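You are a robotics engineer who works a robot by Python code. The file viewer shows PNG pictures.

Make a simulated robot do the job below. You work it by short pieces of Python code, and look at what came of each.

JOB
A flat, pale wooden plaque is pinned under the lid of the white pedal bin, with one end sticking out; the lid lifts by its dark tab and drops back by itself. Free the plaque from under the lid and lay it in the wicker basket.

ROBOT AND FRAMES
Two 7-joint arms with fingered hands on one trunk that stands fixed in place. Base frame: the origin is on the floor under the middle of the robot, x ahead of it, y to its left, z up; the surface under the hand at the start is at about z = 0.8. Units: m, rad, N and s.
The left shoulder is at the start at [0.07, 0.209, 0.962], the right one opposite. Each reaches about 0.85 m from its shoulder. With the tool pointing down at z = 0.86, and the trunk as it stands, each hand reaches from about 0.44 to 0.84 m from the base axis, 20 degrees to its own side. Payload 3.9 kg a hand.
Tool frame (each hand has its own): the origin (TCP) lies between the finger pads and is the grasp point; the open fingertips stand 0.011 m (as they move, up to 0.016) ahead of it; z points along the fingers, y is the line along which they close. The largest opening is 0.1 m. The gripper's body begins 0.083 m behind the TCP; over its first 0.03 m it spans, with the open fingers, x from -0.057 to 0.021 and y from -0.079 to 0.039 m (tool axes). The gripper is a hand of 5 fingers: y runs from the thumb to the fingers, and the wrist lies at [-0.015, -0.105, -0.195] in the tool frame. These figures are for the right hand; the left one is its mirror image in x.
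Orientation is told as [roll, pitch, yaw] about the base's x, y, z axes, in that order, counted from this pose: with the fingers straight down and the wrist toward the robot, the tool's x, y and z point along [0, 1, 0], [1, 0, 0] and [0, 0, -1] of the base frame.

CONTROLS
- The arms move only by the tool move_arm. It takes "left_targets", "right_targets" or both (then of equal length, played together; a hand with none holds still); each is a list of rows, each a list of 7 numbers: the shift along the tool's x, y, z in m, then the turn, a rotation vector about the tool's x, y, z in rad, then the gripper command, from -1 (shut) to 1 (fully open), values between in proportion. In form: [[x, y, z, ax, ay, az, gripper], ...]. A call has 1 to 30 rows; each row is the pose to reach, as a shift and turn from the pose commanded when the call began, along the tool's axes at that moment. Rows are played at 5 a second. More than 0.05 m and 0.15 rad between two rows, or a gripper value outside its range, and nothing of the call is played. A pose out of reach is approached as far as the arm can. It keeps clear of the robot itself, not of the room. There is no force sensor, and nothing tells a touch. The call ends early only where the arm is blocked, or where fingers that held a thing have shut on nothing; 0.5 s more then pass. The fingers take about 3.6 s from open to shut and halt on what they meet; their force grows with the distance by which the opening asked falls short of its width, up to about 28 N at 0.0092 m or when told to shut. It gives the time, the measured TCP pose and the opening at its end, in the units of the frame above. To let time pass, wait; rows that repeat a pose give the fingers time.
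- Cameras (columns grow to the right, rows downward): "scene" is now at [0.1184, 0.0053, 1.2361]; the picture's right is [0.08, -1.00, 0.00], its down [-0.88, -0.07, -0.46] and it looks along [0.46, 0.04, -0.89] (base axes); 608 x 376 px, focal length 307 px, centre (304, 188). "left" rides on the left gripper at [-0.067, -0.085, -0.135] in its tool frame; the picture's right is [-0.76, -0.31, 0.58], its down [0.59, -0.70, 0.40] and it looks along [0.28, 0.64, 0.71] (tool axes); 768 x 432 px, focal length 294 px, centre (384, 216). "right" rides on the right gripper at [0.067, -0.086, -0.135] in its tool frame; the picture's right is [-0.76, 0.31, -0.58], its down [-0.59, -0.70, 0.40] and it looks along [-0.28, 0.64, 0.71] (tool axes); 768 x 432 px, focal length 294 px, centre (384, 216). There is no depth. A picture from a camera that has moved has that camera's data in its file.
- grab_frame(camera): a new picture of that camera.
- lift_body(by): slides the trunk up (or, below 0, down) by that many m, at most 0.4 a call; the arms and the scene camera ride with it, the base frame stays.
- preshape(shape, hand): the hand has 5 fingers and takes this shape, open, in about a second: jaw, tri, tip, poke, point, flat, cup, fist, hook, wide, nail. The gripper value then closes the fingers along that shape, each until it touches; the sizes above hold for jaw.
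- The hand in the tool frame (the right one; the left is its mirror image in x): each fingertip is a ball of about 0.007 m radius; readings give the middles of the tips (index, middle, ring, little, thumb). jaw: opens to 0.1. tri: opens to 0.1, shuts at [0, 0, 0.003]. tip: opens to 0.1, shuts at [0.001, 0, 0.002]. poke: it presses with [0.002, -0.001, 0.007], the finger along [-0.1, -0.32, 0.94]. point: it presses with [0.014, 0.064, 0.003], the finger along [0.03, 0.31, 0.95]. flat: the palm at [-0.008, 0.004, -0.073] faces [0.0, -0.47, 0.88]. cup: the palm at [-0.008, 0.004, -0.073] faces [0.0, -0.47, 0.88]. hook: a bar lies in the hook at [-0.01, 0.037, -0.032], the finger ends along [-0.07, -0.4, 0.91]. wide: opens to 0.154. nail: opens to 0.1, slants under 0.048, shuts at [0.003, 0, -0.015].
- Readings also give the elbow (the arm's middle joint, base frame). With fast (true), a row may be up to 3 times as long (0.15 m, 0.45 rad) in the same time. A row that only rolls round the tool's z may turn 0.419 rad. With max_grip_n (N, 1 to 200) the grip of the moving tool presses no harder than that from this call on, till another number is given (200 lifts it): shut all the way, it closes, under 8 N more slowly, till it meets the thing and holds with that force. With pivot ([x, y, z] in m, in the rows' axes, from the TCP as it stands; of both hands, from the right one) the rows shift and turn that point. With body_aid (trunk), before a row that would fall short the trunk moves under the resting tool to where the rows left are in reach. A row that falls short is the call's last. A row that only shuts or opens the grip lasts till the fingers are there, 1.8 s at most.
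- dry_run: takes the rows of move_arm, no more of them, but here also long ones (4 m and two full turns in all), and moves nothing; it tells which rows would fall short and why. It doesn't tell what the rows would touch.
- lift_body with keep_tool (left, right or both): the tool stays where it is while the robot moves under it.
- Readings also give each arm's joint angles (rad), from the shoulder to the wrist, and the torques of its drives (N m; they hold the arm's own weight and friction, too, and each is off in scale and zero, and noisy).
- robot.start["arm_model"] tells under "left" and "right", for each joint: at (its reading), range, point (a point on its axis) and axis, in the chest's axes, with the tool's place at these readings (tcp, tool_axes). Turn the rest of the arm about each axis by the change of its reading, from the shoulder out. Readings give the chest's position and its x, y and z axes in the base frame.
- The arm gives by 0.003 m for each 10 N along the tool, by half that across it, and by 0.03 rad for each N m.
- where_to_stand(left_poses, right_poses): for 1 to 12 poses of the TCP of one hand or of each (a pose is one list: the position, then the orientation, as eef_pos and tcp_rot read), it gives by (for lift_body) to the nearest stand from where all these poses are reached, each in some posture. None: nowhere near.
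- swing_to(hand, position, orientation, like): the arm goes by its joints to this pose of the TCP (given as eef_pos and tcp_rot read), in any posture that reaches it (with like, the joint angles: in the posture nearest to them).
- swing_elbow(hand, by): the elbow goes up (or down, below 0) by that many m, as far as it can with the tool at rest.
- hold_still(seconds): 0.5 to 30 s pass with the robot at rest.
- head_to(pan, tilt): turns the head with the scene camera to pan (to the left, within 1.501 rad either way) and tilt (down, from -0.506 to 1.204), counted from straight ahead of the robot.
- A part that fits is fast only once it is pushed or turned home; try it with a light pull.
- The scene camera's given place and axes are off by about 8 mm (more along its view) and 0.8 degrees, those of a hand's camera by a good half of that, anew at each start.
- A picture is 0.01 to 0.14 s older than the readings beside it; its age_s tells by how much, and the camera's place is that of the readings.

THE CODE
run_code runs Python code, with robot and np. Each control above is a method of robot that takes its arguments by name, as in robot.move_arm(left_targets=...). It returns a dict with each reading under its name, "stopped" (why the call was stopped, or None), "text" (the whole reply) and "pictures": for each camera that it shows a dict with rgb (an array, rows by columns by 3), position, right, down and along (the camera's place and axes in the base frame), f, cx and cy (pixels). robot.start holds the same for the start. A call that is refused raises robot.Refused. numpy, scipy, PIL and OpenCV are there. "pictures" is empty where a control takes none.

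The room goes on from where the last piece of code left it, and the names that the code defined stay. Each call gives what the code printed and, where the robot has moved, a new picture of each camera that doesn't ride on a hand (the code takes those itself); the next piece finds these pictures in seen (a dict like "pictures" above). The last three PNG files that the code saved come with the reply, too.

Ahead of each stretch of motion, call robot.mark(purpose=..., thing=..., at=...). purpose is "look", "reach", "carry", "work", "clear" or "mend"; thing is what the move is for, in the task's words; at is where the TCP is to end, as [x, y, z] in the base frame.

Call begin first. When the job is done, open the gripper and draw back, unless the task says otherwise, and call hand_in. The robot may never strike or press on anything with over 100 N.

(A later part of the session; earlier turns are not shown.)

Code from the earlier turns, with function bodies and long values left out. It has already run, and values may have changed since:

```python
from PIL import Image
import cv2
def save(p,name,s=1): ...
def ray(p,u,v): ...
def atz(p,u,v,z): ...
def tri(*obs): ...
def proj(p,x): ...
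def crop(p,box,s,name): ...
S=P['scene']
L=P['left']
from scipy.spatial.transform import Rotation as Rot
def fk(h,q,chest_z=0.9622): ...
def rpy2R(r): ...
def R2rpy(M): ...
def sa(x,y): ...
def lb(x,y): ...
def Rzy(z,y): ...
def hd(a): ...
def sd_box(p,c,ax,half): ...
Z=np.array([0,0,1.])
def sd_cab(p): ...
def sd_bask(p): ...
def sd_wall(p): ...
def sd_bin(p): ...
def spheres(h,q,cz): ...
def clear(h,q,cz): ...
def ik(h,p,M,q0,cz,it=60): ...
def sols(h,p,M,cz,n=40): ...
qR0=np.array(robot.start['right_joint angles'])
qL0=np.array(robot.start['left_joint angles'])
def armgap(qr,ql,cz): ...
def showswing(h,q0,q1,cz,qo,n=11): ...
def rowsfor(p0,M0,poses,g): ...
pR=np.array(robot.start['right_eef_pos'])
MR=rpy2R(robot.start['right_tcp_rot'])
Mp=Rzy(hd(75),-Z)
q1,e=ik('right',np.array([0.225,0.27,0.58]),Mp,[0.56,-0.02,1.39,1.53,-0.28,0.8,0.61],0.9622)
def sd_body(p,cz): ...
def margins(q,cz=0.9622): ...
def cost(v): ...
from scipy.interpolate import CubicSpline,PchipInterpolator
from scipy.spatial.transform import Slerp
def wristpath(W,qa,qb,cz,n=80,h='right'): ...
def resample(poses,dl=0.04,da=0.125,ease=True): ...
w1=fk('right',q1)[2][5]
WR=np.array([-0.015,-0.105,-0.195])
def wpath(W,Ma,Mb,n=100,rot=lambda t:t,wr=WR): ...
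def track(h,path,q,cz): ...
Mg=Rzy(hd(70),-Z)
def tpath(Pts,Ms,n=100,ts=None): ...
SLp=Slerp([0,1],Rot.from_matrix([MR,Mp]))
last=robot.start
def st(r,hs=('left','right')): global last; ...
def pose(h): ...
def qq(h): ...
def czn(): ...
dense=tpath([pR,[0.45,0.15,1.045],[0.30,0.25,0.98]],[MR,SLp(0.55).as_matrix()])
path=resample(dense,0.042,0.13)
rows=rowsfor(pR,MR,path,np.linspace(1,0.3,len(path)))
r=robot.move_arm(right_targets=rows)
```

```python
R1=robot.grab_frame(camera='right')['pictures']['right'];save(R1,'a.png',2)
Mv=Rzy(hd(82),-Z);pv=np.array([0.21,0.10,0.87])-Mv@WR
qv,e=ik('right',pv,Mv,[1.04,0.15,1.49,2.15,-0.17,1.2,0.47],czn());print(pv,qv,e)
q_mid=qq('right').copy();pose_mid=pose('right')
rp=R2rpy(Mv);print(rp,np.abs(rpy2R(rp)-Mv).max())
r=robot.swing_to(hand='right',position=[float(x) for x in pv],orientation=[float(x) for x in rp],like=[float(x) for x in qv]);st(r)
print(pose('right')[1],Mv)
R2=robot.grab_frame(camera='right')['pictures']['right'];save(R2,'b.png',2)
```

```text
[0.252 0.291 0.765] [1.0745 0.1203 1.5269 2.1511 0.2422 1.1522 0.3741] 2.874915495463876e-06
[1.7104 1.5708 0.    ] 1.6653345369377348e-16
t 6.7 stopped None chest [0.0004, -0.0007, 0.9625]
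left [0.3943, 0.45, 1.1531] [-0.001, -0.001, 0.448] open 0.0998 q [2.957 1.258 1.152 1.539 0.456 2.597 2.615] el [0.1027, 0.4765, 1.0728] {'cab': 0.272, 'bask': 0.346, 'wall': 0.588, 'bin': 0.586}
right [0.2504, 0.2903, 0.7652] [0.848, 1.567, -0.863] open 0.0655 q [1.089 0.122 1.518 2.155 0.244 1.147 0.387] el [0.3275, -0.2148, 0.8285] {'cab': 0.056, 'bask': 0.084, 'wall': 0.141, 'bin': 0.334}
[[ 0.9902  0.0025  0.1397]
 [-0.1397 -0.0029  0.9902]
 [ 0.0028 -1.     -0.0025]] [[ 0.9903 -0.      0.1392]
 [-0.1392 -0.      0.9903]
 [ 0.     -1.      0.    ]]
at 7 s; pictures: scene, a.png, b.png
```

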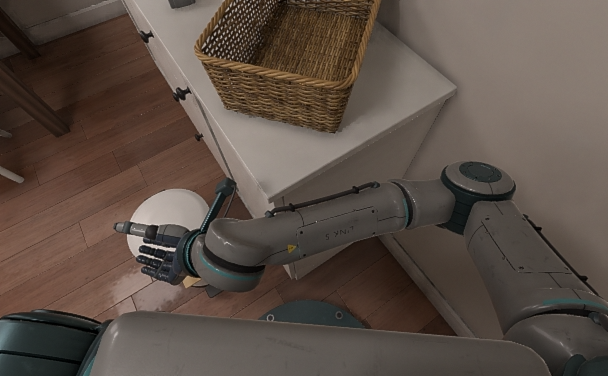

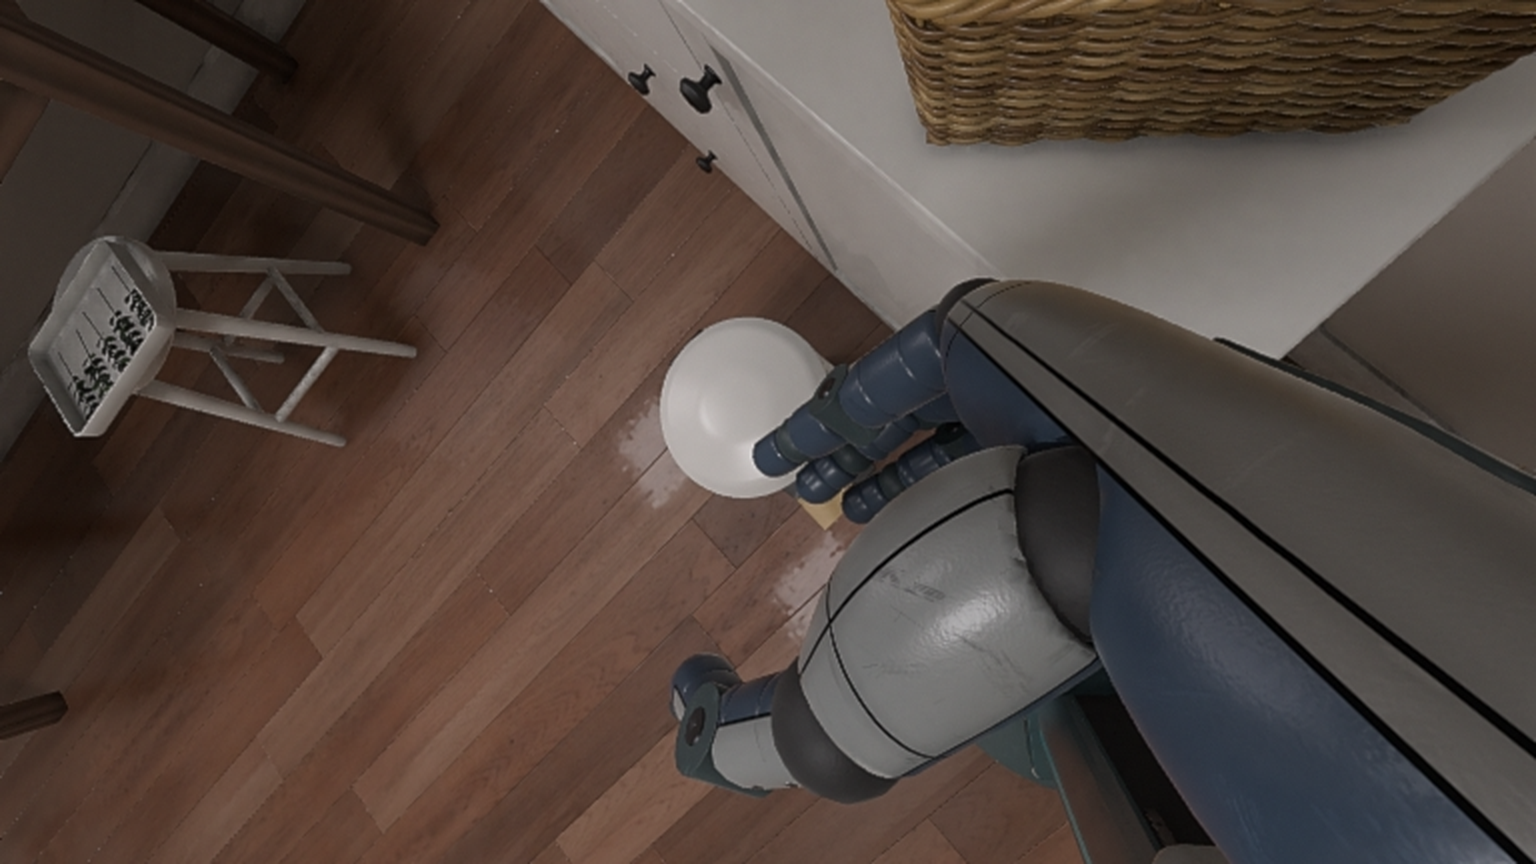

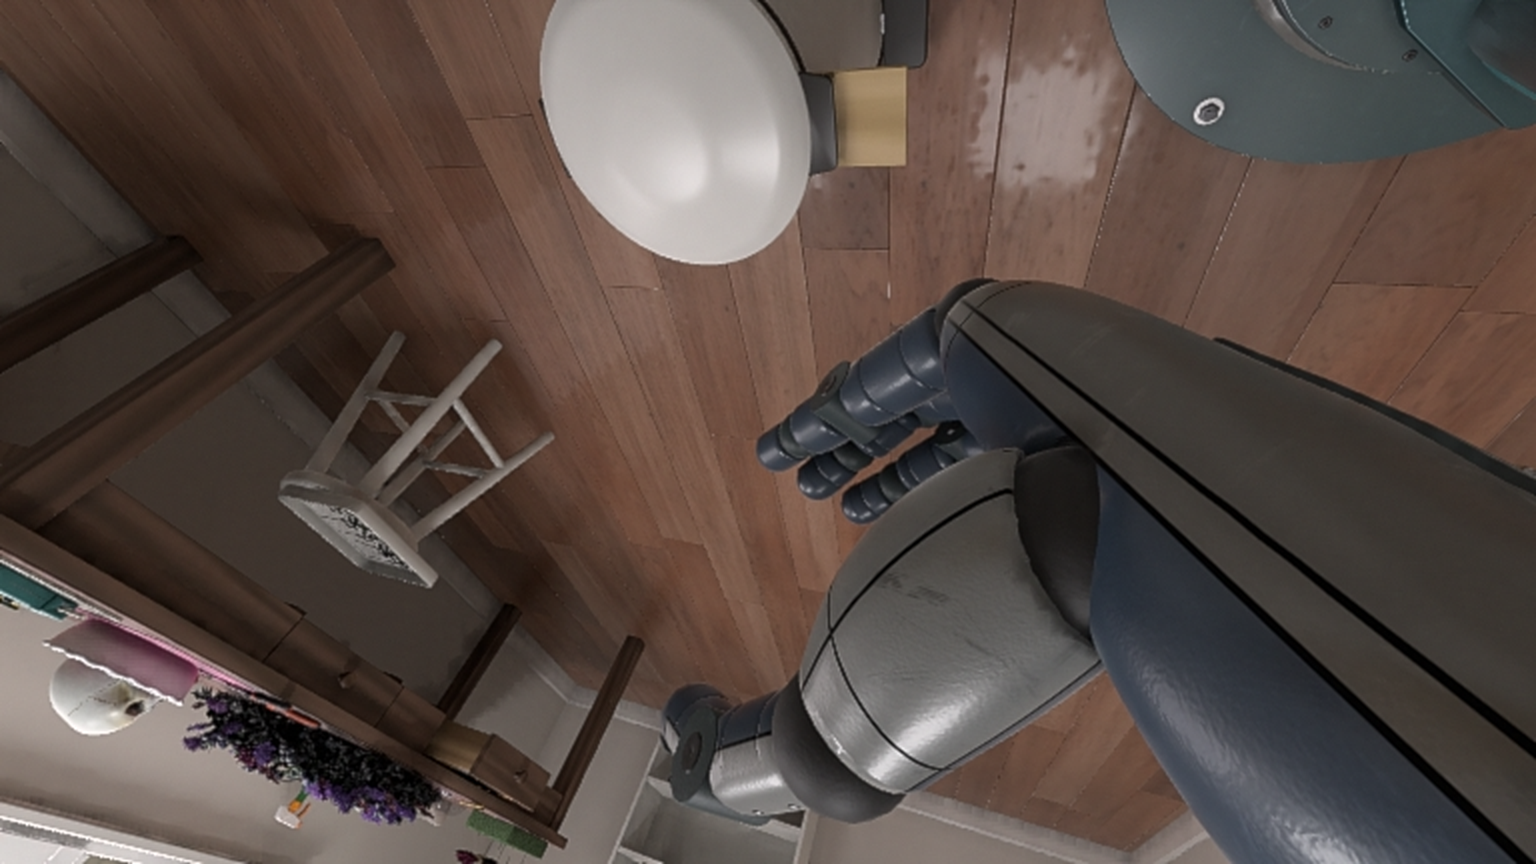

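```python
cmd={'right':(pv.copy(),Mv.copy()),'left':pose('left')}
def dry(**k):
    t=robot.dry_run(**k)['text'];print(t.split('\n')[0]);return t.startswith('every')
def go(h,path,g,**k):
    rows=rowsfor(*cmd[h],path,g)
    if not dry(**{h+'_targets':rows}): return None
    r=robot.move_arm(**{h+'_targets':rows},**k);st(r,[h])
    cmd[h]=(np.array(path[-1][0],float),path[-1][1].copy())
    p,M=pose(h);print('err',p-cmd[h][0],Rot.from_matrix(M@cmd[h][1].T).as_rotvec())
    return r
path=resample(tpath([pv,[0.238,0.285,0.68],[0.222,0.272,0.60]],[Mv,Mp]),0.035,0.1)
r=go('right',path,0.3)
R3=robot.grab_frame(camera='right')['pictures']['right'];save(R3,'b.png',2)
print([clear('right',qq('right'),z) for z in [0.9,0.8,0.74]],clear('left',qq('left'),0.74))
```

```text
every row is in reach
t 8.5 stopped None chest [0.0004, -0.0007, 0.9619]
right [0.2223, 0.2714, 0.6003] [-1.934, 1.565, 2.517] open 0.0655 q [ 0.719  0.192  1.272  1.951 -0.288  0.96   0.627] el [0.2519, -0.2344, 0.7395] {'cab': 0.053, 'bask': 0.175, 'wall': 0.172, 'bin': 0.215}
err [ 0.0003 -0.0006  0.0003] [0.0034 0.0047 0.0004]
[{'cab': 0.053, 'bask': 0.205, 'wall': 0.172, 'bin': 0.176}, {'cab': 0.053, 'bask': 0.273, 'wall': 0.172, 'bin': 0.142}, {'cab': 0.053, 'bask': 0.309, 'wall': 0.172, 'bin': 0.142}] {'cab': 0.228, 'bask': 0.207, 'wall': 0.589, 'bin': 0.396}
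at 9 s; pictures: scene, b.png
```

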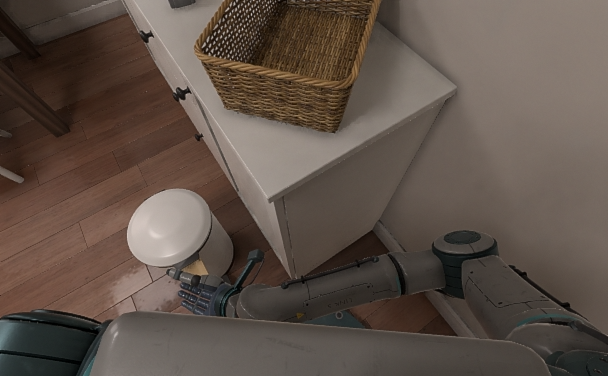

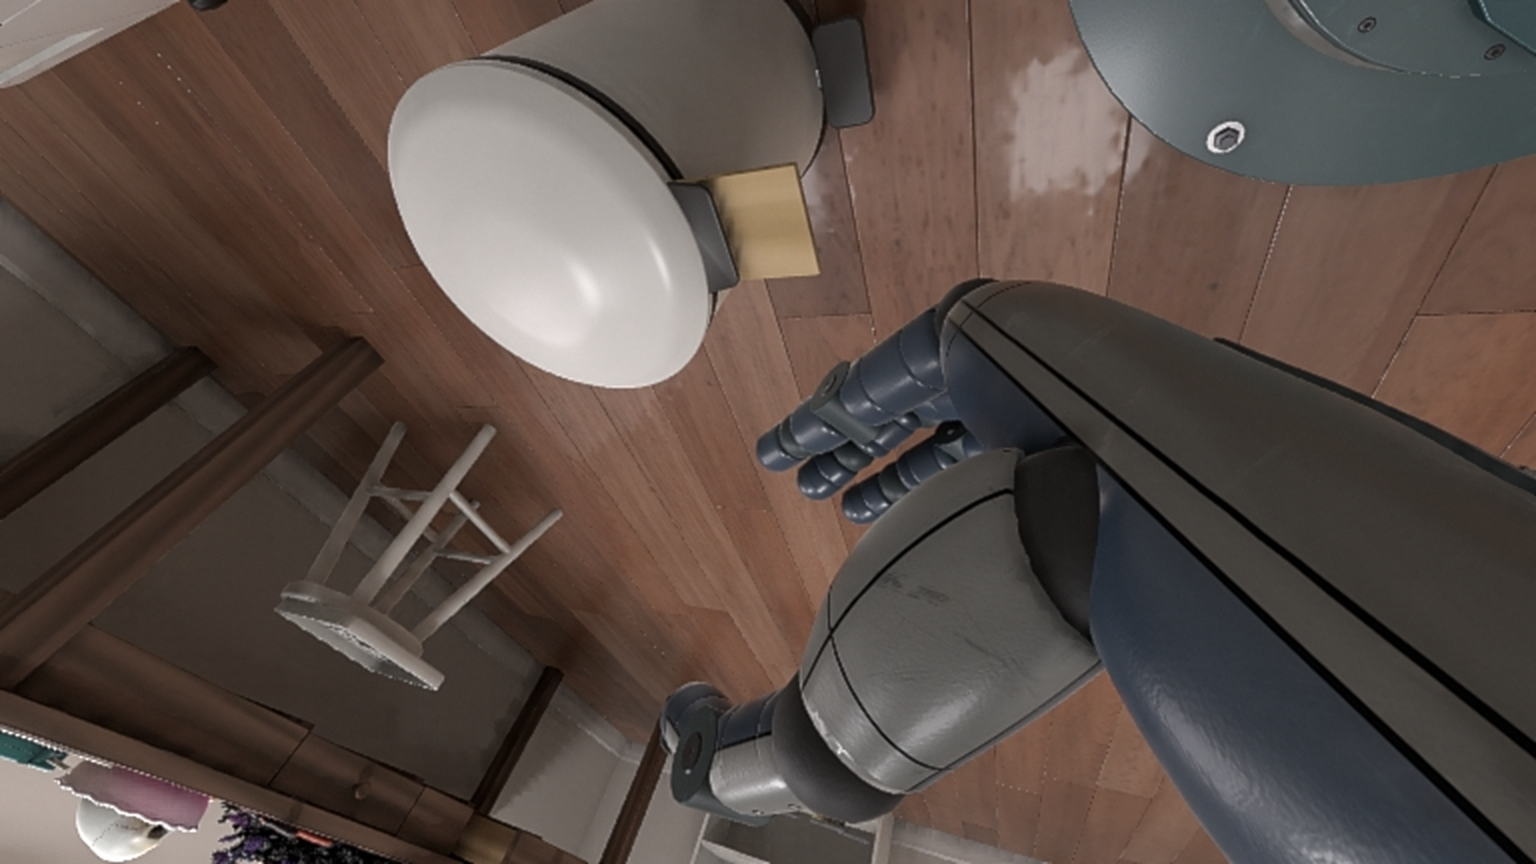

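```python
def h2(p,x,y): return (p,x/2,y/2)
print('plaque R',tri(h2(R2,906,67),h2(R3,796,164)))
print('plaque L',tri(h2(R2,906,165),h2(R3,819,275),h2(R1,826,529)))
print('tab R',tri(h2(R2,832,75),h2(R3,706,184)))
print('tab L',tri(h2(R2,837,171),h2(R3,739,287)))
print('pedal',tri(h2(R2,926,66),h2(R3,874,123)))
print('hinge L',tri(h2(R2,570,178),h2(R1,670,366)))
crop(R3,(320,65,425,160),10,'a.png')
```

```text
plaque R (array([0.2786, 0.2955, 0.3505]), [array([-0. , -0.1]), array([0.1, 0.1])])
plaque L (array([0.2327, 0.3495, 0.3563]), [array([0.3, 1.1]), array([1.8, 1. ]), array([ 0.2, -1.6])])
tab R (array([0.321 , 0.3259, 0.366 ]), [array([-0. , -0.1]), array([0.1, 0.1])])
tab L (array([0.2781, 0.3821, 0.3659]), [array([-0.1, -0.3]), array([0.2, 0.3])])
pedal (array([0.2483, 0.366 , 0.0651]), [array([0. , 0.1]), array([-0. , -0.1])])
hinge L (array([0.4804, 0.5443, 0.3734]), [array([1.5, 1.9]), array([ 0.4, -1.3])])
at 9 s; pictures: a.png
```

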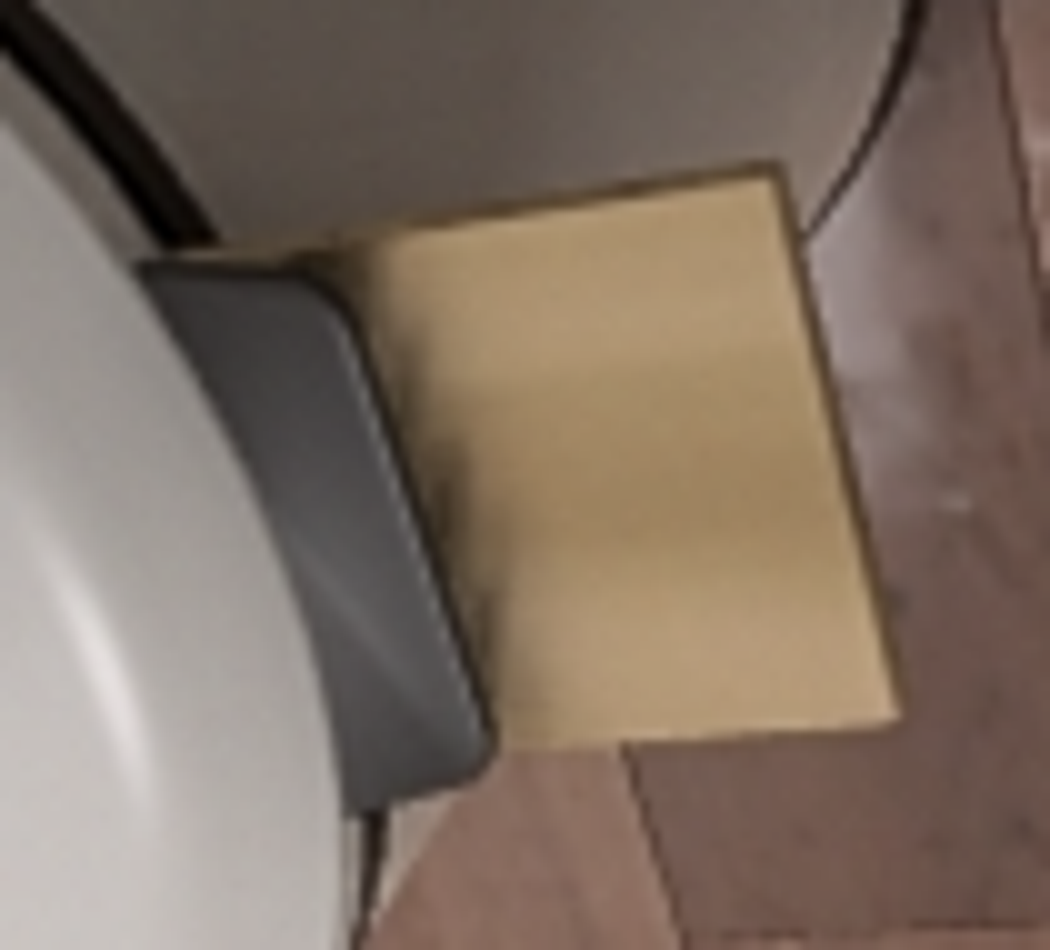

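```python
r=robot.lift_body(by=-0.24);st(r)
for h in cmd: cmd[h]=(cmd[h][0]-Z*0.24,cmd[h][1])
R4=robot.grab_frame(camera='right')['pictures']['right'];save(R4,'a.png',2)
L4=robot.grab_frame(camera='left')['pictures']['left'];save(L4,'b.png',2)
S4=robot.grab_frame(camera='scene')['pictures']['scene'];save(S4,'c.png',2)
```

```text
t 12.0 stopped None chest [0.0002, 0.0009, 0.7227]
left [0.3936, 0.4497, 0.9122] [-0.001, -0.001, 0.448] open 0.0998 q [2.962 1.258 1.147 1.539 0.457 2.595 2.616] el [0.1025, 0.4756, 0.8333] {'cab': 0.228, 'bask': 0.198, 'wall': 0.589, 'bin': 0.382}
right [0.2215, 0.2719, 0.3606] [-1.83, 1.565, 2.622] open 0.0655 q [ 0.716  0.19   1.274  1.95  -0.288  0.962  0.621] el [0.2505, -0.2342, 0.499] {'cab': 0.054, 'bask': 0.318, 'wall': 0.172, 'bin': 0.141}
at 12 s; pictures: scene, a.png, b.png, c.png
```

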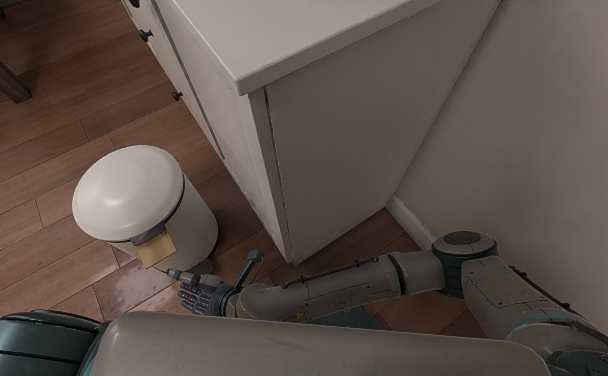

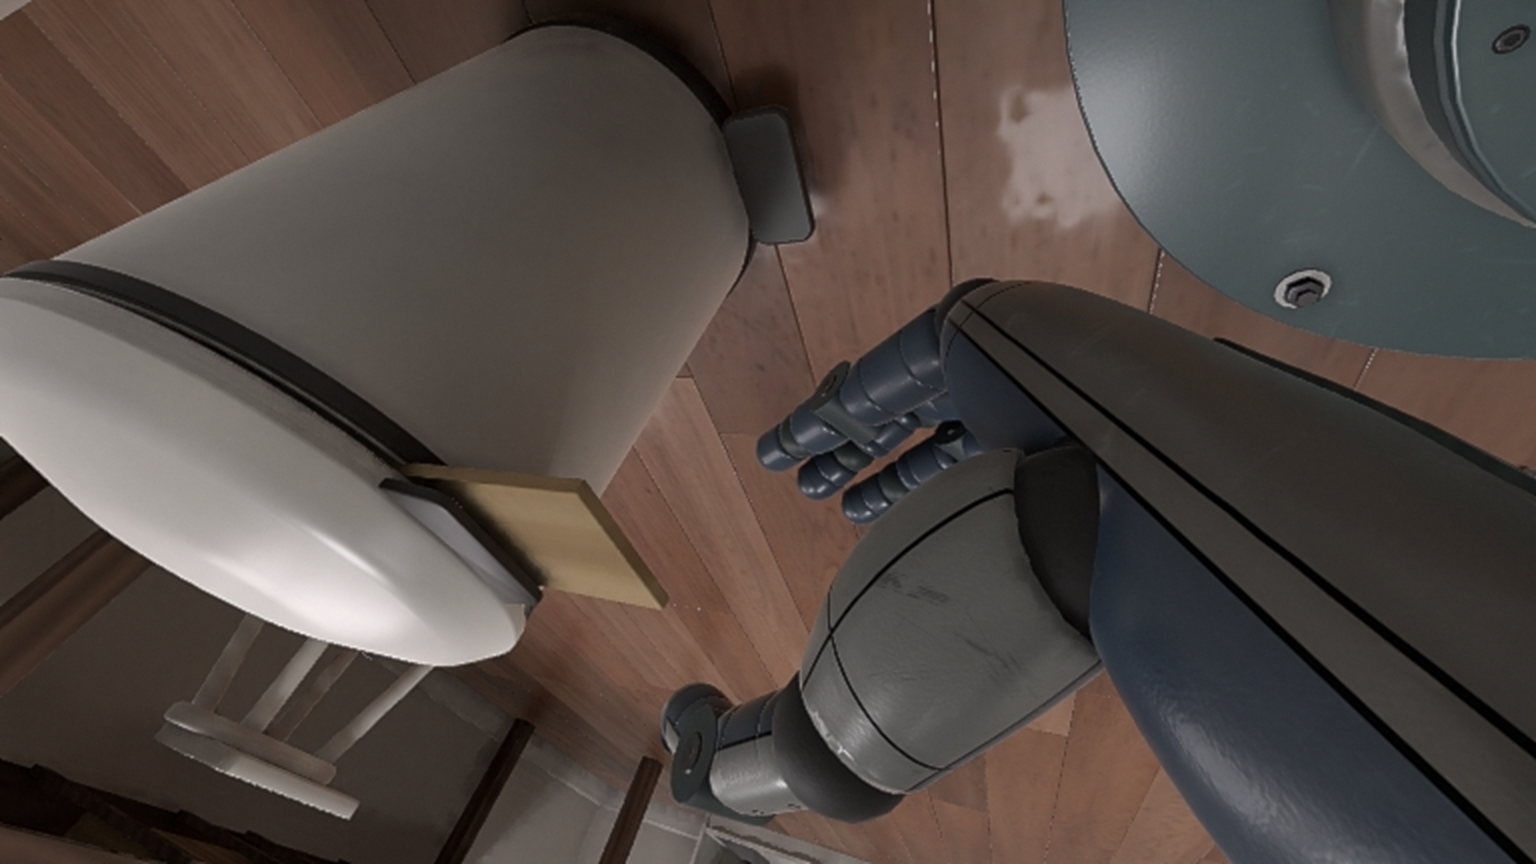

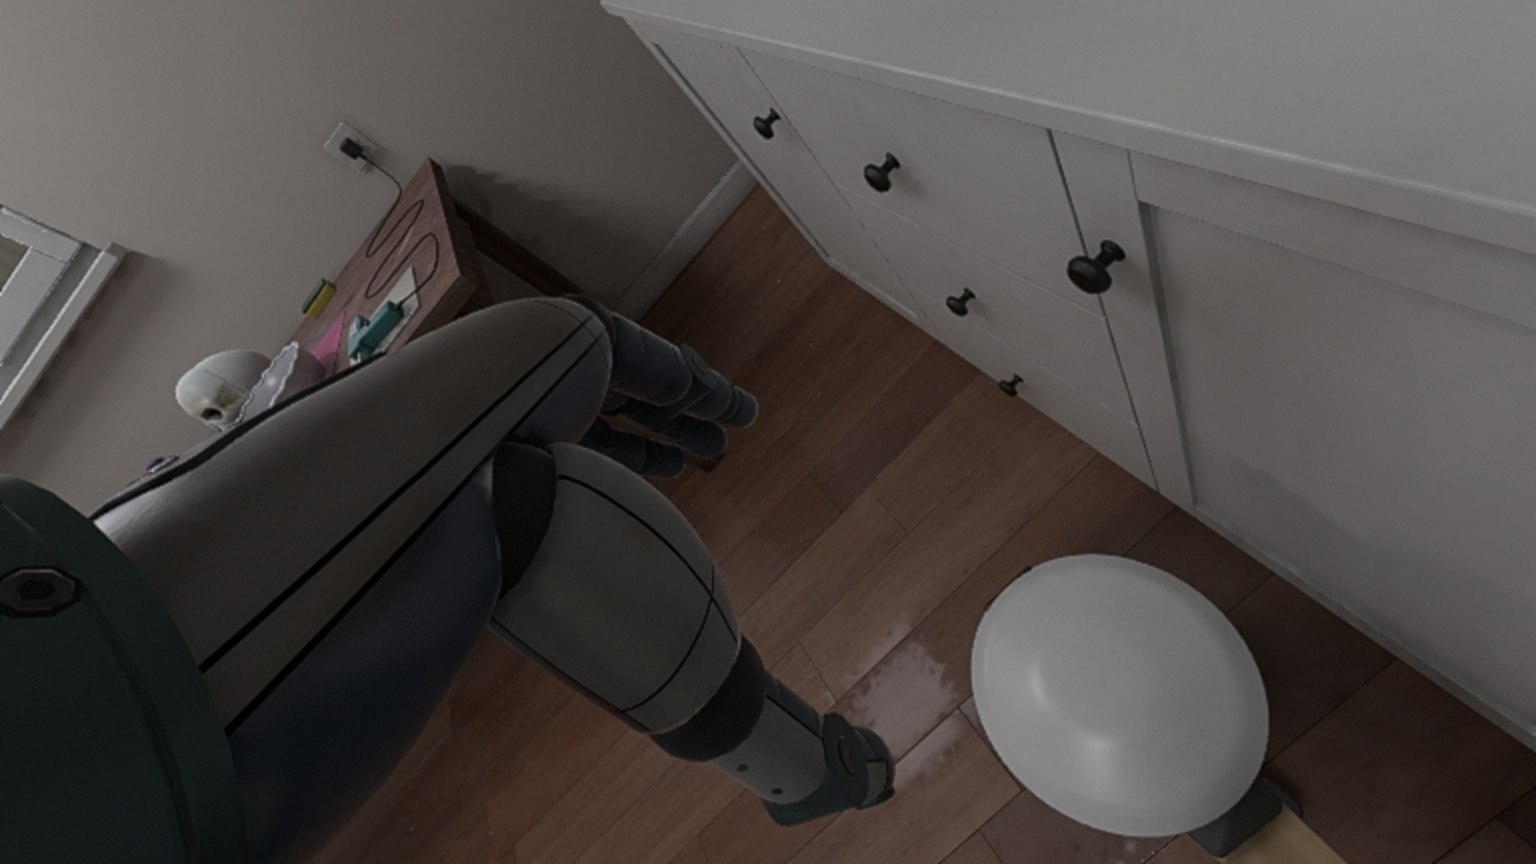

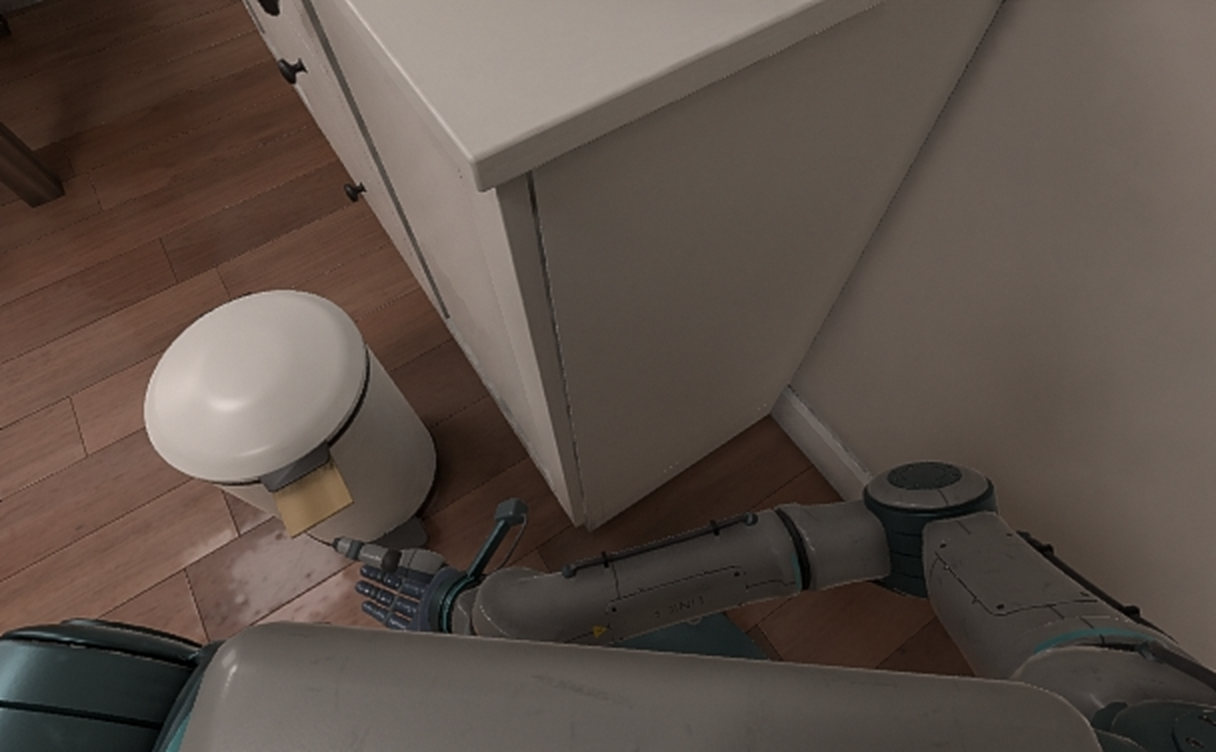

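```python
def cropg(p,box,s,name,gam=0.6,pts=[],segs=[]):
    a=(255*(p['rgb']/255.)**gam).astype(np.uint8)
    im=Image.fromarray(a).crop(box); im=np.array(im.resize((im.width*s,im.height*s),Image.BICUBIC))
    def uv(x):
        u,v=proj(p,x);return int((u-box[0])*s),int((v-box[1])*s)
    for x in pts: cv2.circle(im,uv(x),3,(255,0,0),-1)
    for a,b in segs: cv2.line(im,uv(a),uv(b),(0,255,0),1,cv2.LINE_AA)
    Image.fromarray(im).save(name)
cropg(R4,(175,215,345,320),9,'a.png')
cropg(R2,(390,20,470,100),12,'b.png')
cropg(S4,(115,210,195,280),12,'c.png')
print(tri((S,269.5,199),h2(S4,474,160)))
```

```text
(array([0.3172, 0.0764, 0.8065]), [array([-1.3,  0.3]), array([ 2.3, -0.5])])
at 12 s; pictures: a.png, b.png, c.png
```

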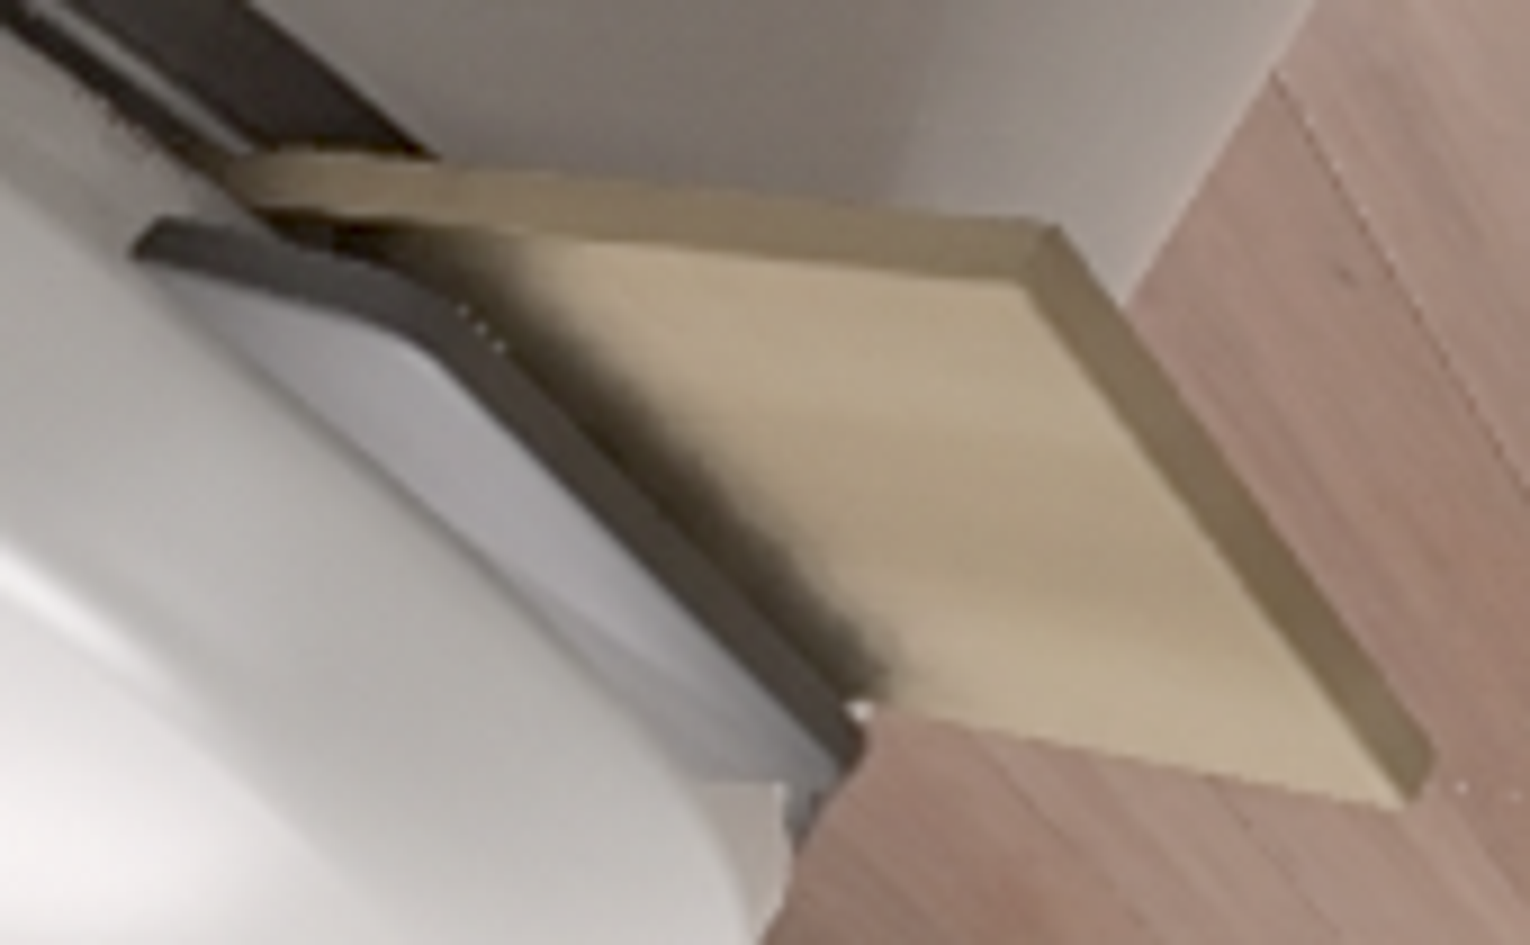

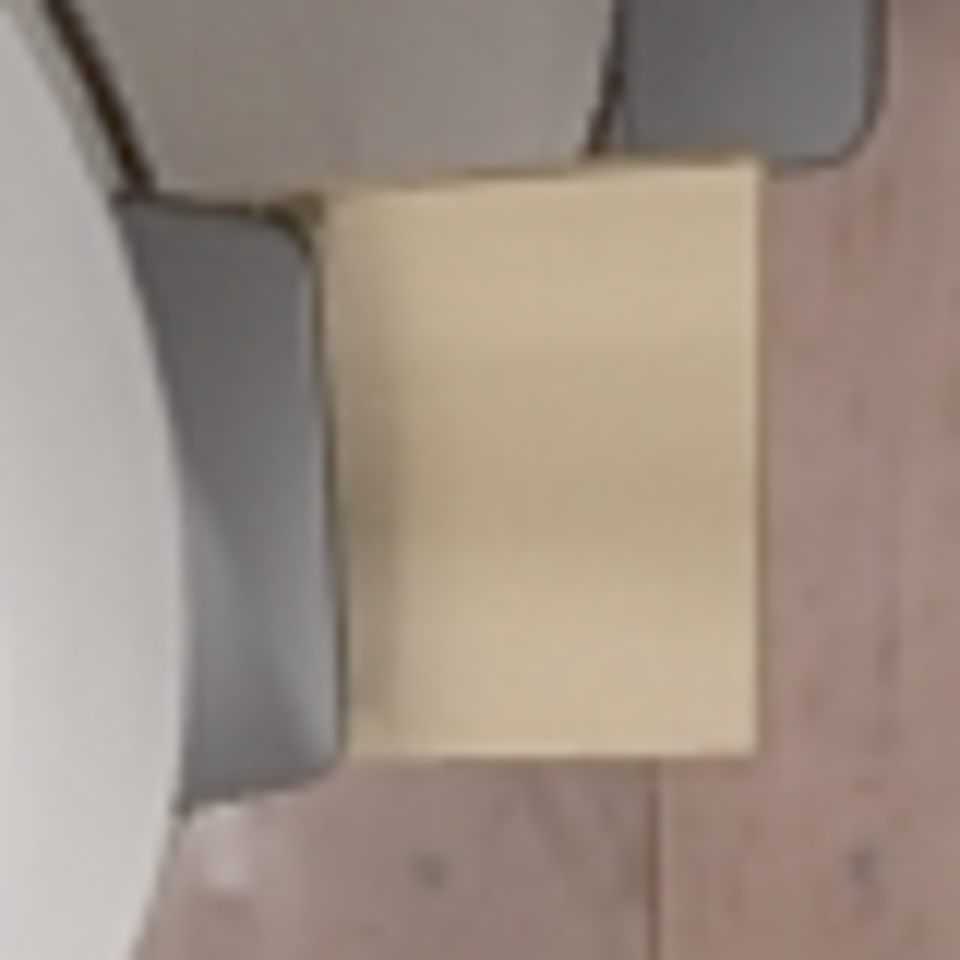

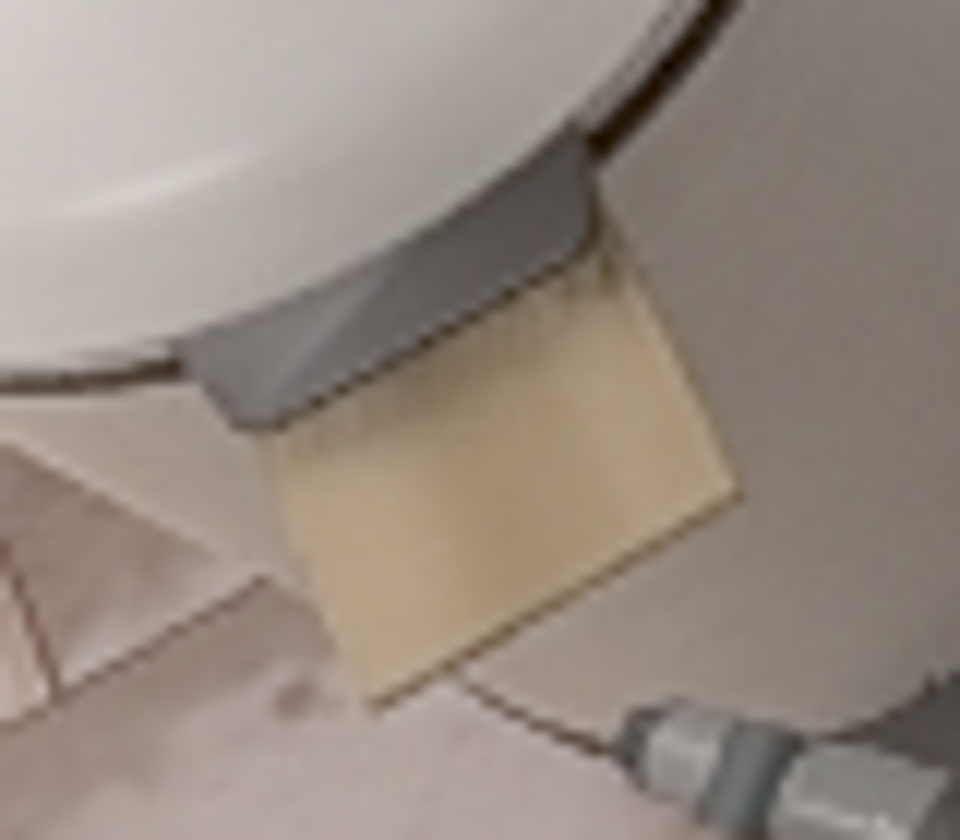

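```python
a4=lambda x,y:(R4,175+x/9,215+y/9)
a2=lambda x,y:(R2,390+x/12,20+y/12)
a3=lambda x,y:(R3,320+x/10,65+y/10)
s4=lambda x,y:(S4,115+x/12,210+y/12)
F={}
F['pR']=tri(a4(1022,287),a2(758,168),a3(773,178))
F['pL']=tri(a4(1408,810),a2(757,752),a3(893,718))
F['tRb']=tri(a4(132,260),a2(112,208),a3(135,274))
F['tRf']=tri(a4(415,340),a2(298,238),a3(330,300))
F['tLf']=tri(a4(835,785),a2(335,765),a3(482,762))
F['tLb']=tri(a4(790,862),a2(175,818),a3(345,818))
for k,v in F.items(): print(k,v)
F={k:v[0] for k,v in F.items()}
e=F['pL']-F['pR'];print('plaque w',np.linalg.norm(e),np.degrees(np.arctan2(e[1],e[0]))-90)
e=F['tLb']-F['tRb'];print('tab w back',np.linalg.norm(e),np.degrees(np.arctan2(e[1],e[0]))-90)
e=F['tLf']-F['tRf'];print('tab w front',np.linalg.norm(e),np.degrees(np.arctan2(e[1],e[0]))-90)
def zon(obs,xy):
    o,d=ray(*obs);t=((np.array(xy)[:2]-o[:2])@d[:2])/(d[:2]@d[:2]);return o+t*d
print('plaque bottom',zon(a4(1053,222),F['pR']),'top',zon(a4(1022,287),F['pR']))
print('tab bottom',zon(a4(165,217),F['tRb']),'top',zon(a4(132,260),F['tRb']))
def onplane(obs,p0,n):
    o,d=ray(*obs);return o+d*((p0-o)@n)/(d@n)
for ang in [37,39,41]:
    n=hd(ang+90);print(ang,'plaque right edge',onplane(a4(1022,287),F['pR'],n),onplane(a4(260,207),F['pR'],n),onplane(a2(330,200),F['pR'],n))
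for z in [0.352,0.356]:
    print(z,[atz(*o,z)[:2] for o in [a4(1022,287),a4(260,207),a2(758,168),a2(330,200),a4(1408,810),a4(870,705),a2(757,752),a2(350,757)]])
```

```text
pR (array([0.2779, 0.2919, 0.362 ]), [array([-0.7, -1. ]), array([ 0.6, -0.3]), array([-0.2,  1. ])])
pL (array([0.2353, 0.3451, 0.3629]), [array([-0.7, -0.6]), array([ 0.1, -0.6]), array([0.5, 1. ])])
tRb (array([0.342 , 0.338 , 0.3701]), [array([-0.2, -0.6]), array([ 0.3, -0.5]), array([-0.1,  1. ])])
tRf (array([0.3193, 0.328 , 0.3697]), [array([-1.4, -1.5]), array([0.8, 0.4]), array([-0.3,  0.7])])
tLf (array([0.2803, 0.3768, 0.3714]), [array([-0.4, -0.8]), array([ 0.4, -0.6]), array([-0.1,  1.1])])
tLb (array([0.2903, 0.3959, 0.3733]), [array([-8.8, -5.5]), array([2.3, 1.1]), array([2.2, 2.9])])
plaque w 0.0682591654777661 38.70215819243347
tab w back 0.07767030348678351 41.819738538216114
tab w front 0.06251357525123845 38.5825786123842
plaque bottom [0.2779 0.2919 0.357 ] top [0.2772 0.292  0.3624]
tab bottom [0.342  0.338  0.3664] top [0.3417 0.3382 0.3704]
37 plaque right edge [0.2771 0.2913 0.3627] [0.3362 0.3358 0.3633] [0.3195 0.3232 0.3677]
39 plaque right edge [0.2771 0.2912 0.3627] [0.3382 0.3406 0.3614] [0.3198 0.3258 0.3605]
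41 plaque right edge [0.2771 0.2912 0.3628] [0.3404 0.3461 0.3592] [0.3202 0.3286 0.3529]
0.352 [array([0.2804, 0.3129]), array([0.3478, 0.3648]), array([0.2778, 0.2956]), array([0.3202, 0.3289]), array([0.2322, 0.375 ]), array([0.2852, 0.4147]), array([0.2333, 0.3503]), array([0.2784, 0.385 ])]
0.356 [array([0.2792, 0.3048]), array([0.3437, 0.3545]), array([0.278 , 0.2944]), array([0.32  , 0.3274]), array([0.2331, 0.3642]), array([0.2838, 0.4023]), array([0.2338, 0.3487]), array([0.2786, 0.3831])]
at 12 s; pictures: none, as the robot has not moved
```

```python
def tips(h,r=None):
    r=r or last;p=np.array(r[h+'_eef_pos']);M=rpy2R(r[h+'_tcp_rot'])
    return np.array(r[h+'_fingertips'])@M.T+p
def balls(p,box,s,name,T,rad=0.007,gam=0.55,segs=[]):
    cropg(p,box,s,name,gam,segs=segs);im=np.array(Image.open(name))
    for x in T:
        d=x-p['position'];d/=np.linalg.norm(d);a=np.cross(d,[0.3,0.2,1]);a/=np.linalg.norm(a);b=np.cross(d,a)
        for t in np.linspace(0,6.283,30):
            u,v=proj(p,x+rad*(a*np.cos(t)+b*np.sin(t)));cv2.circle(im,(int((u-box[0])*s),int((v-box[1])*s)),1,(255,40,40),-1)
    Image.fromarray(im).save(name)
balls(R4,(310,190,470,410),6,'a.png',tips('right'))
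balls(L4,(300,170,470,420),6,'b.png',tips('left'),gam=0.45)
print(last['right_fingertips'],last['left_fingertips'])
for h,p in [('right',R4),('left',L4)]:
    pp,M=pose(h);print((p['position']-pp)@M,p['right']@M,p['down']@M,p['along']@M)
```

```text
[[0.0056, 0.0389, 0.0041], [-0.0108, 0.0396, 0.0034], [-0.0269, 0.0411, 0.0018], [-0.0422, 0.0409, -0.0153], [0.0006, -0.0403, 0.0026]] [[-0.0055, 0.0551, -0.0004], [0.0109, 0.0577, 0.0044], [0.0278, 0.0587, -0.0004], [0.0429, 0.0536, -0.0205], [-0.0001, -0.0581, 0.0029]]
[ 0.0667 -0.0852 -0.1344] [-0.7564  0.3073 -0.5775] [-0.5888 -0.7041  0.3967] [-0.2848  0.6402  0.7136]
[-0.0672 -0.0852 -0.1342] [-0.7575 -0.3065  0.5763] [ 0.5876 -0.7045  0.398 ] [0.2841 0.6402 0.7139]
at 12 s; pictures: a.png, b.png
```

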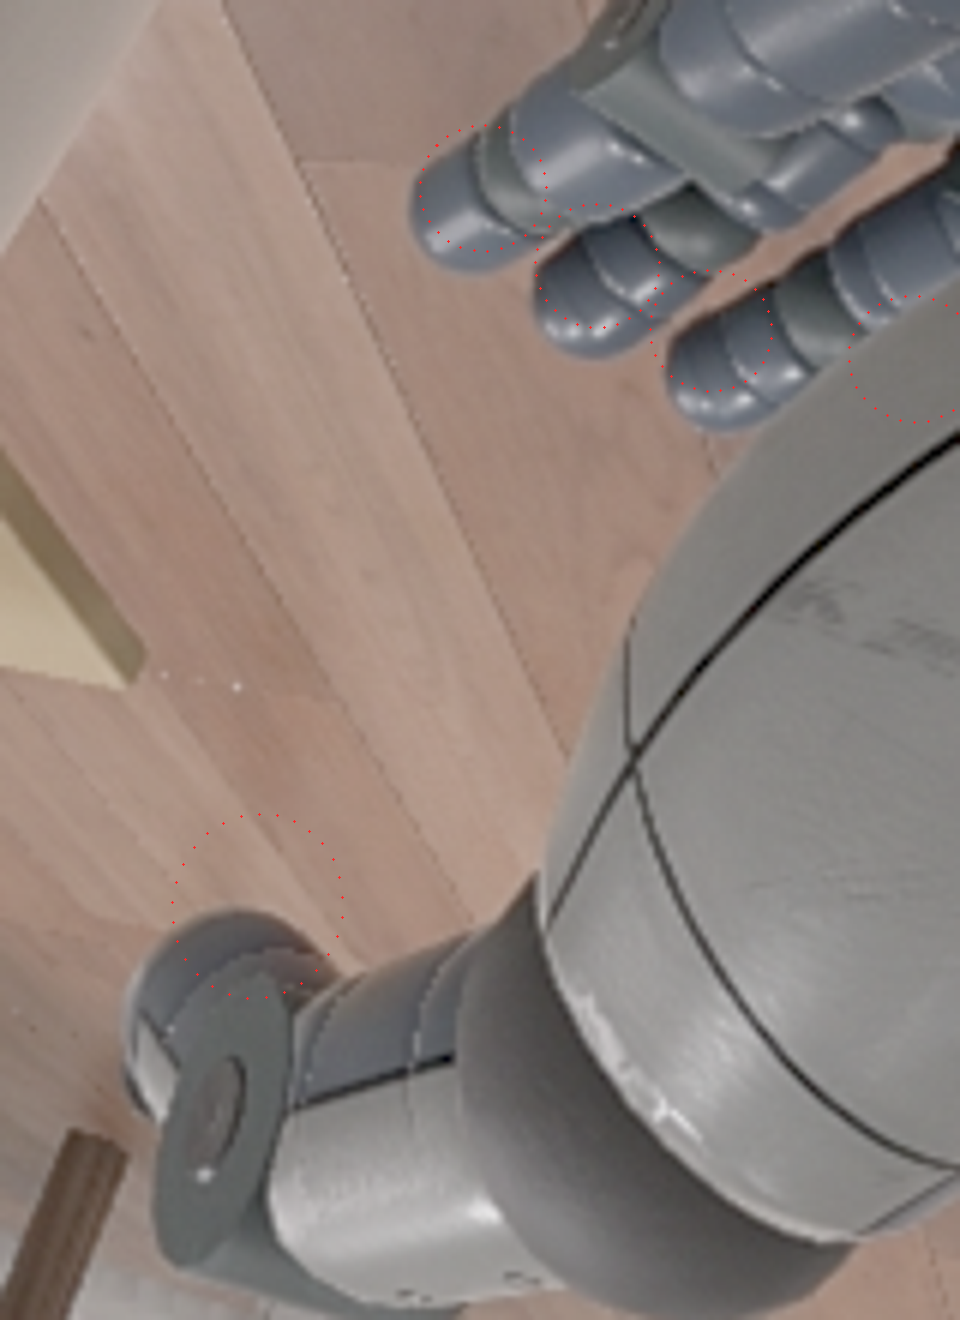

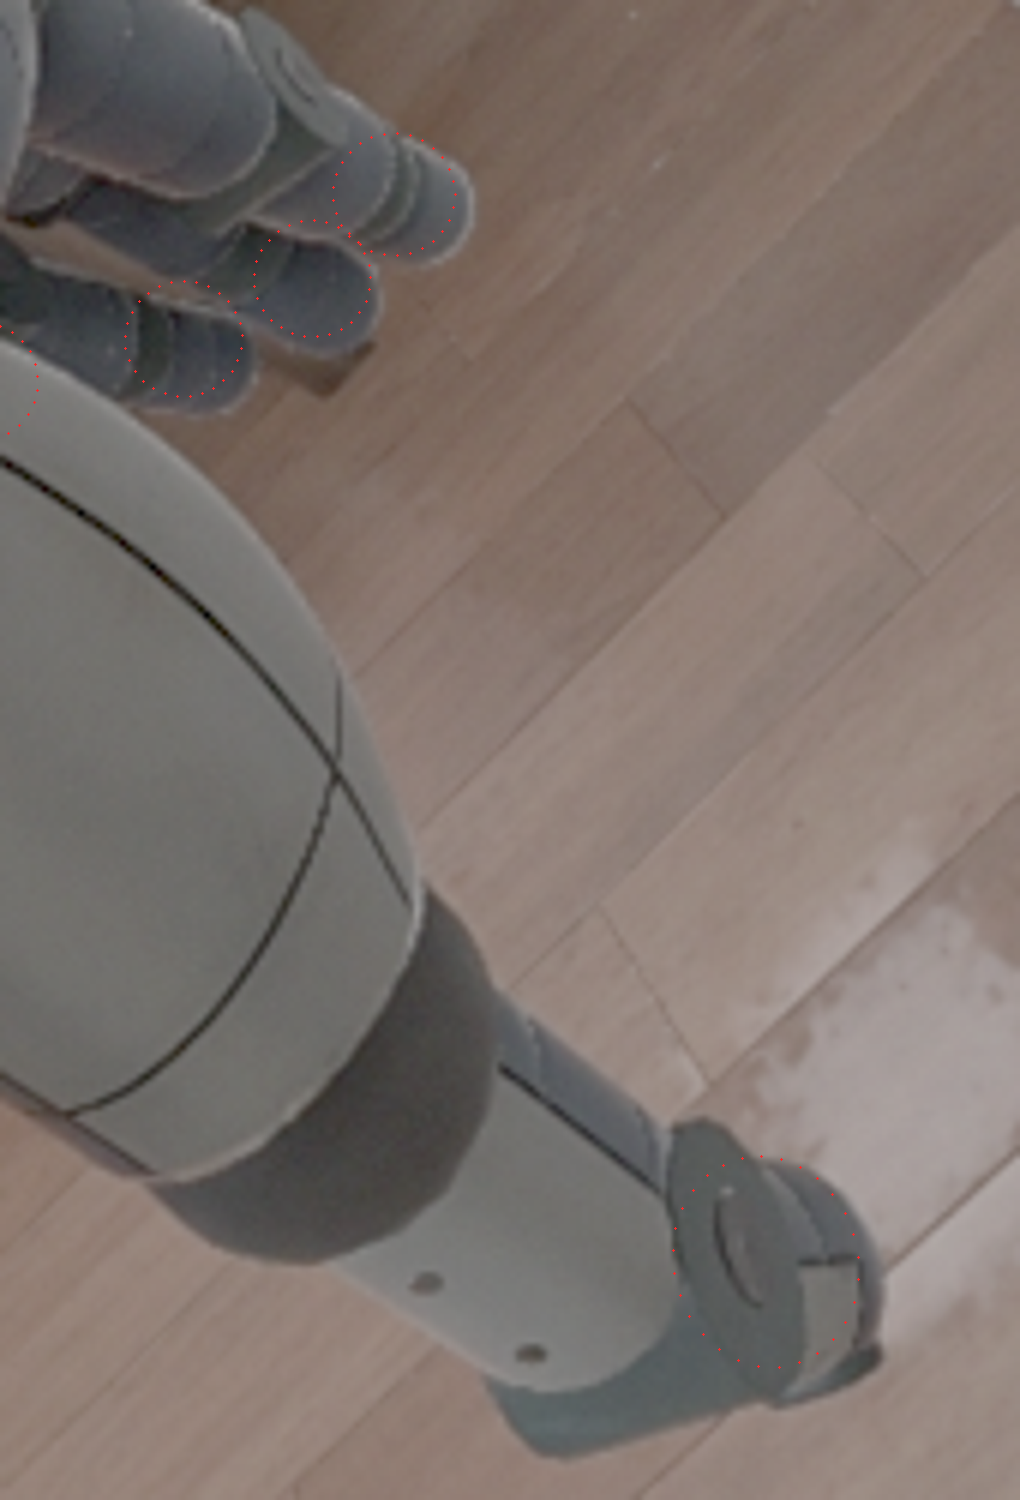

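```python
V={'S':(S,0),'S4':(S4,0),'L':(L,1),'L4':(L4,1),'R1':(R1,2),'R2':(R2,2),'R3':(R3,2),'R4':(R4,2)}
res_=0.003;xs=np.arange(-0.2,1.2,res_);ys=np.arange(0.0,1.5,res_)
GX,GY=np.meshgrid(xs,ys);G=np.stack([GX,GY,0*GX],-1)
def ortho(p):
    u,v=proj(p,G);ok=((G-p['position'])@p['along']>0.05)
    g=cv2.cvtColor(p['rgb'],cv2.COLOR_RGB2GRAY).astype(np.float32)
    rgb=cv2.GaussianBlur(p['rgb'].astype(np.float32),(0,0),1)
    o=cv2.remap(np.log(g+5),(u-0.5).astype(np.float32),(v-0.5).astype(np.float32),cv2.INTER_LINEAR)
    m=((rgb[...,0]>1.22*rgb[...,1])).astype(np.uint8);m=cv2.morphologyEx(m,cv2.MORPH_CLOSE,np.ones((5,5)));m=cv2.erode(m,np.ones((3,3)))
    m=cv2.remap(m,(u-0.5).astype(np.float32),(v-0.5).astype(np.float32),cv2.INTER_NEAREST)*ok
    o=cv2.GaussianBlur(o,(0,0),1.0)-cv2.GaussianBlur(o,(0,0),4)
    return o,m
O={k:ortho(v[0]) for k,v in V.items()}
Image.fromarray(np.vstack([np.hstack([np.clip(128+O[k][0]*1200*O[k][1],0,255) for k in ks]) for ks in (list(V)[:4],list(V)[4:])]).astype(np.uint8)).save('a.png')
matches=[];w=20;sr=10
ks=list(V)
for i,a in enumerate(ks):
  for b in ks[i+1:]:
    n=0
    for y in range(w+sr,len(ys)-w-sr,18):
      for x in range(w+sr,len(xs)-w-sr,18):
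        if O[a][1][y-w-4:y+w+4,x-w-4:x+w+4].mean()<0.99 or O[b][1][y-w-4:y+w+4,x-w-4:x+w+4].mean()<0.99: continue
        c=cv2.matchTemplate(O[b][0][y-w-sr:y+w+sr,x-w-sr:x+w+sr],O[a][0][y-w:y+w,x-w:x+w],cv2.TM_CCOEFF_NORMED)
        j,k=np.unravel_index(c.argmax(),c.shape)
        if c.max()<0.6 or min(j,k)<1 or max(j,k)>2*sr-1: continue
        H=-np.array([[c[j,k+1]+c[j,k-1]-2*c[j,k],(c[j+1,k+1]+c[j-1,k-1]-c[j+1,k-1]-c[j-1,k+1])/4],[0,c[j+1,k]+c[j-1,k]-2*c[j,k]]]);H[1,0]=H[0,1]
        ev,evec=np.linalg.eigh(H)
        c2=c.copy();c2[max(j-3,0):j+4,max(k-3,0):k+4]=0
        if ev[0]<0.02 or c2.max()>c.max()-0.08: continue
        d=np.linalg.solve(H,[(c[j,k+1]-c[j,k-1])/2,(c[j+1,k]-c[j-1,k])/2])+[k-sr,j-sr]
        X=np.array([xs[x],ys[y],0]);matches.append((a,b,proj(V[a][0],X),proj(V[b][0],X+np.r_[d*res_,0])));n+=1
    print(a,b,n,end='; ')
```

```text
S S4 78; S L 98; S L4 70; S R1 118; S R2 43; S R3 23; S R4 1; S4 L 61; S4 L4 51; S4 R1 59; S4 R2 32; S4 R3 21; S4 R4 0; L L4 74; L R1 108; L R2 72; L R3 52; L R4 0; L4 R1 71; L4 R2 44; L4 R3 29; L4 R4 0; R1 R2 151; R1 R3 113; R1 R4 21; R2 R3 88; R2 R4 10; R3 R4 10;
at 12 s; pictures: a.png
```

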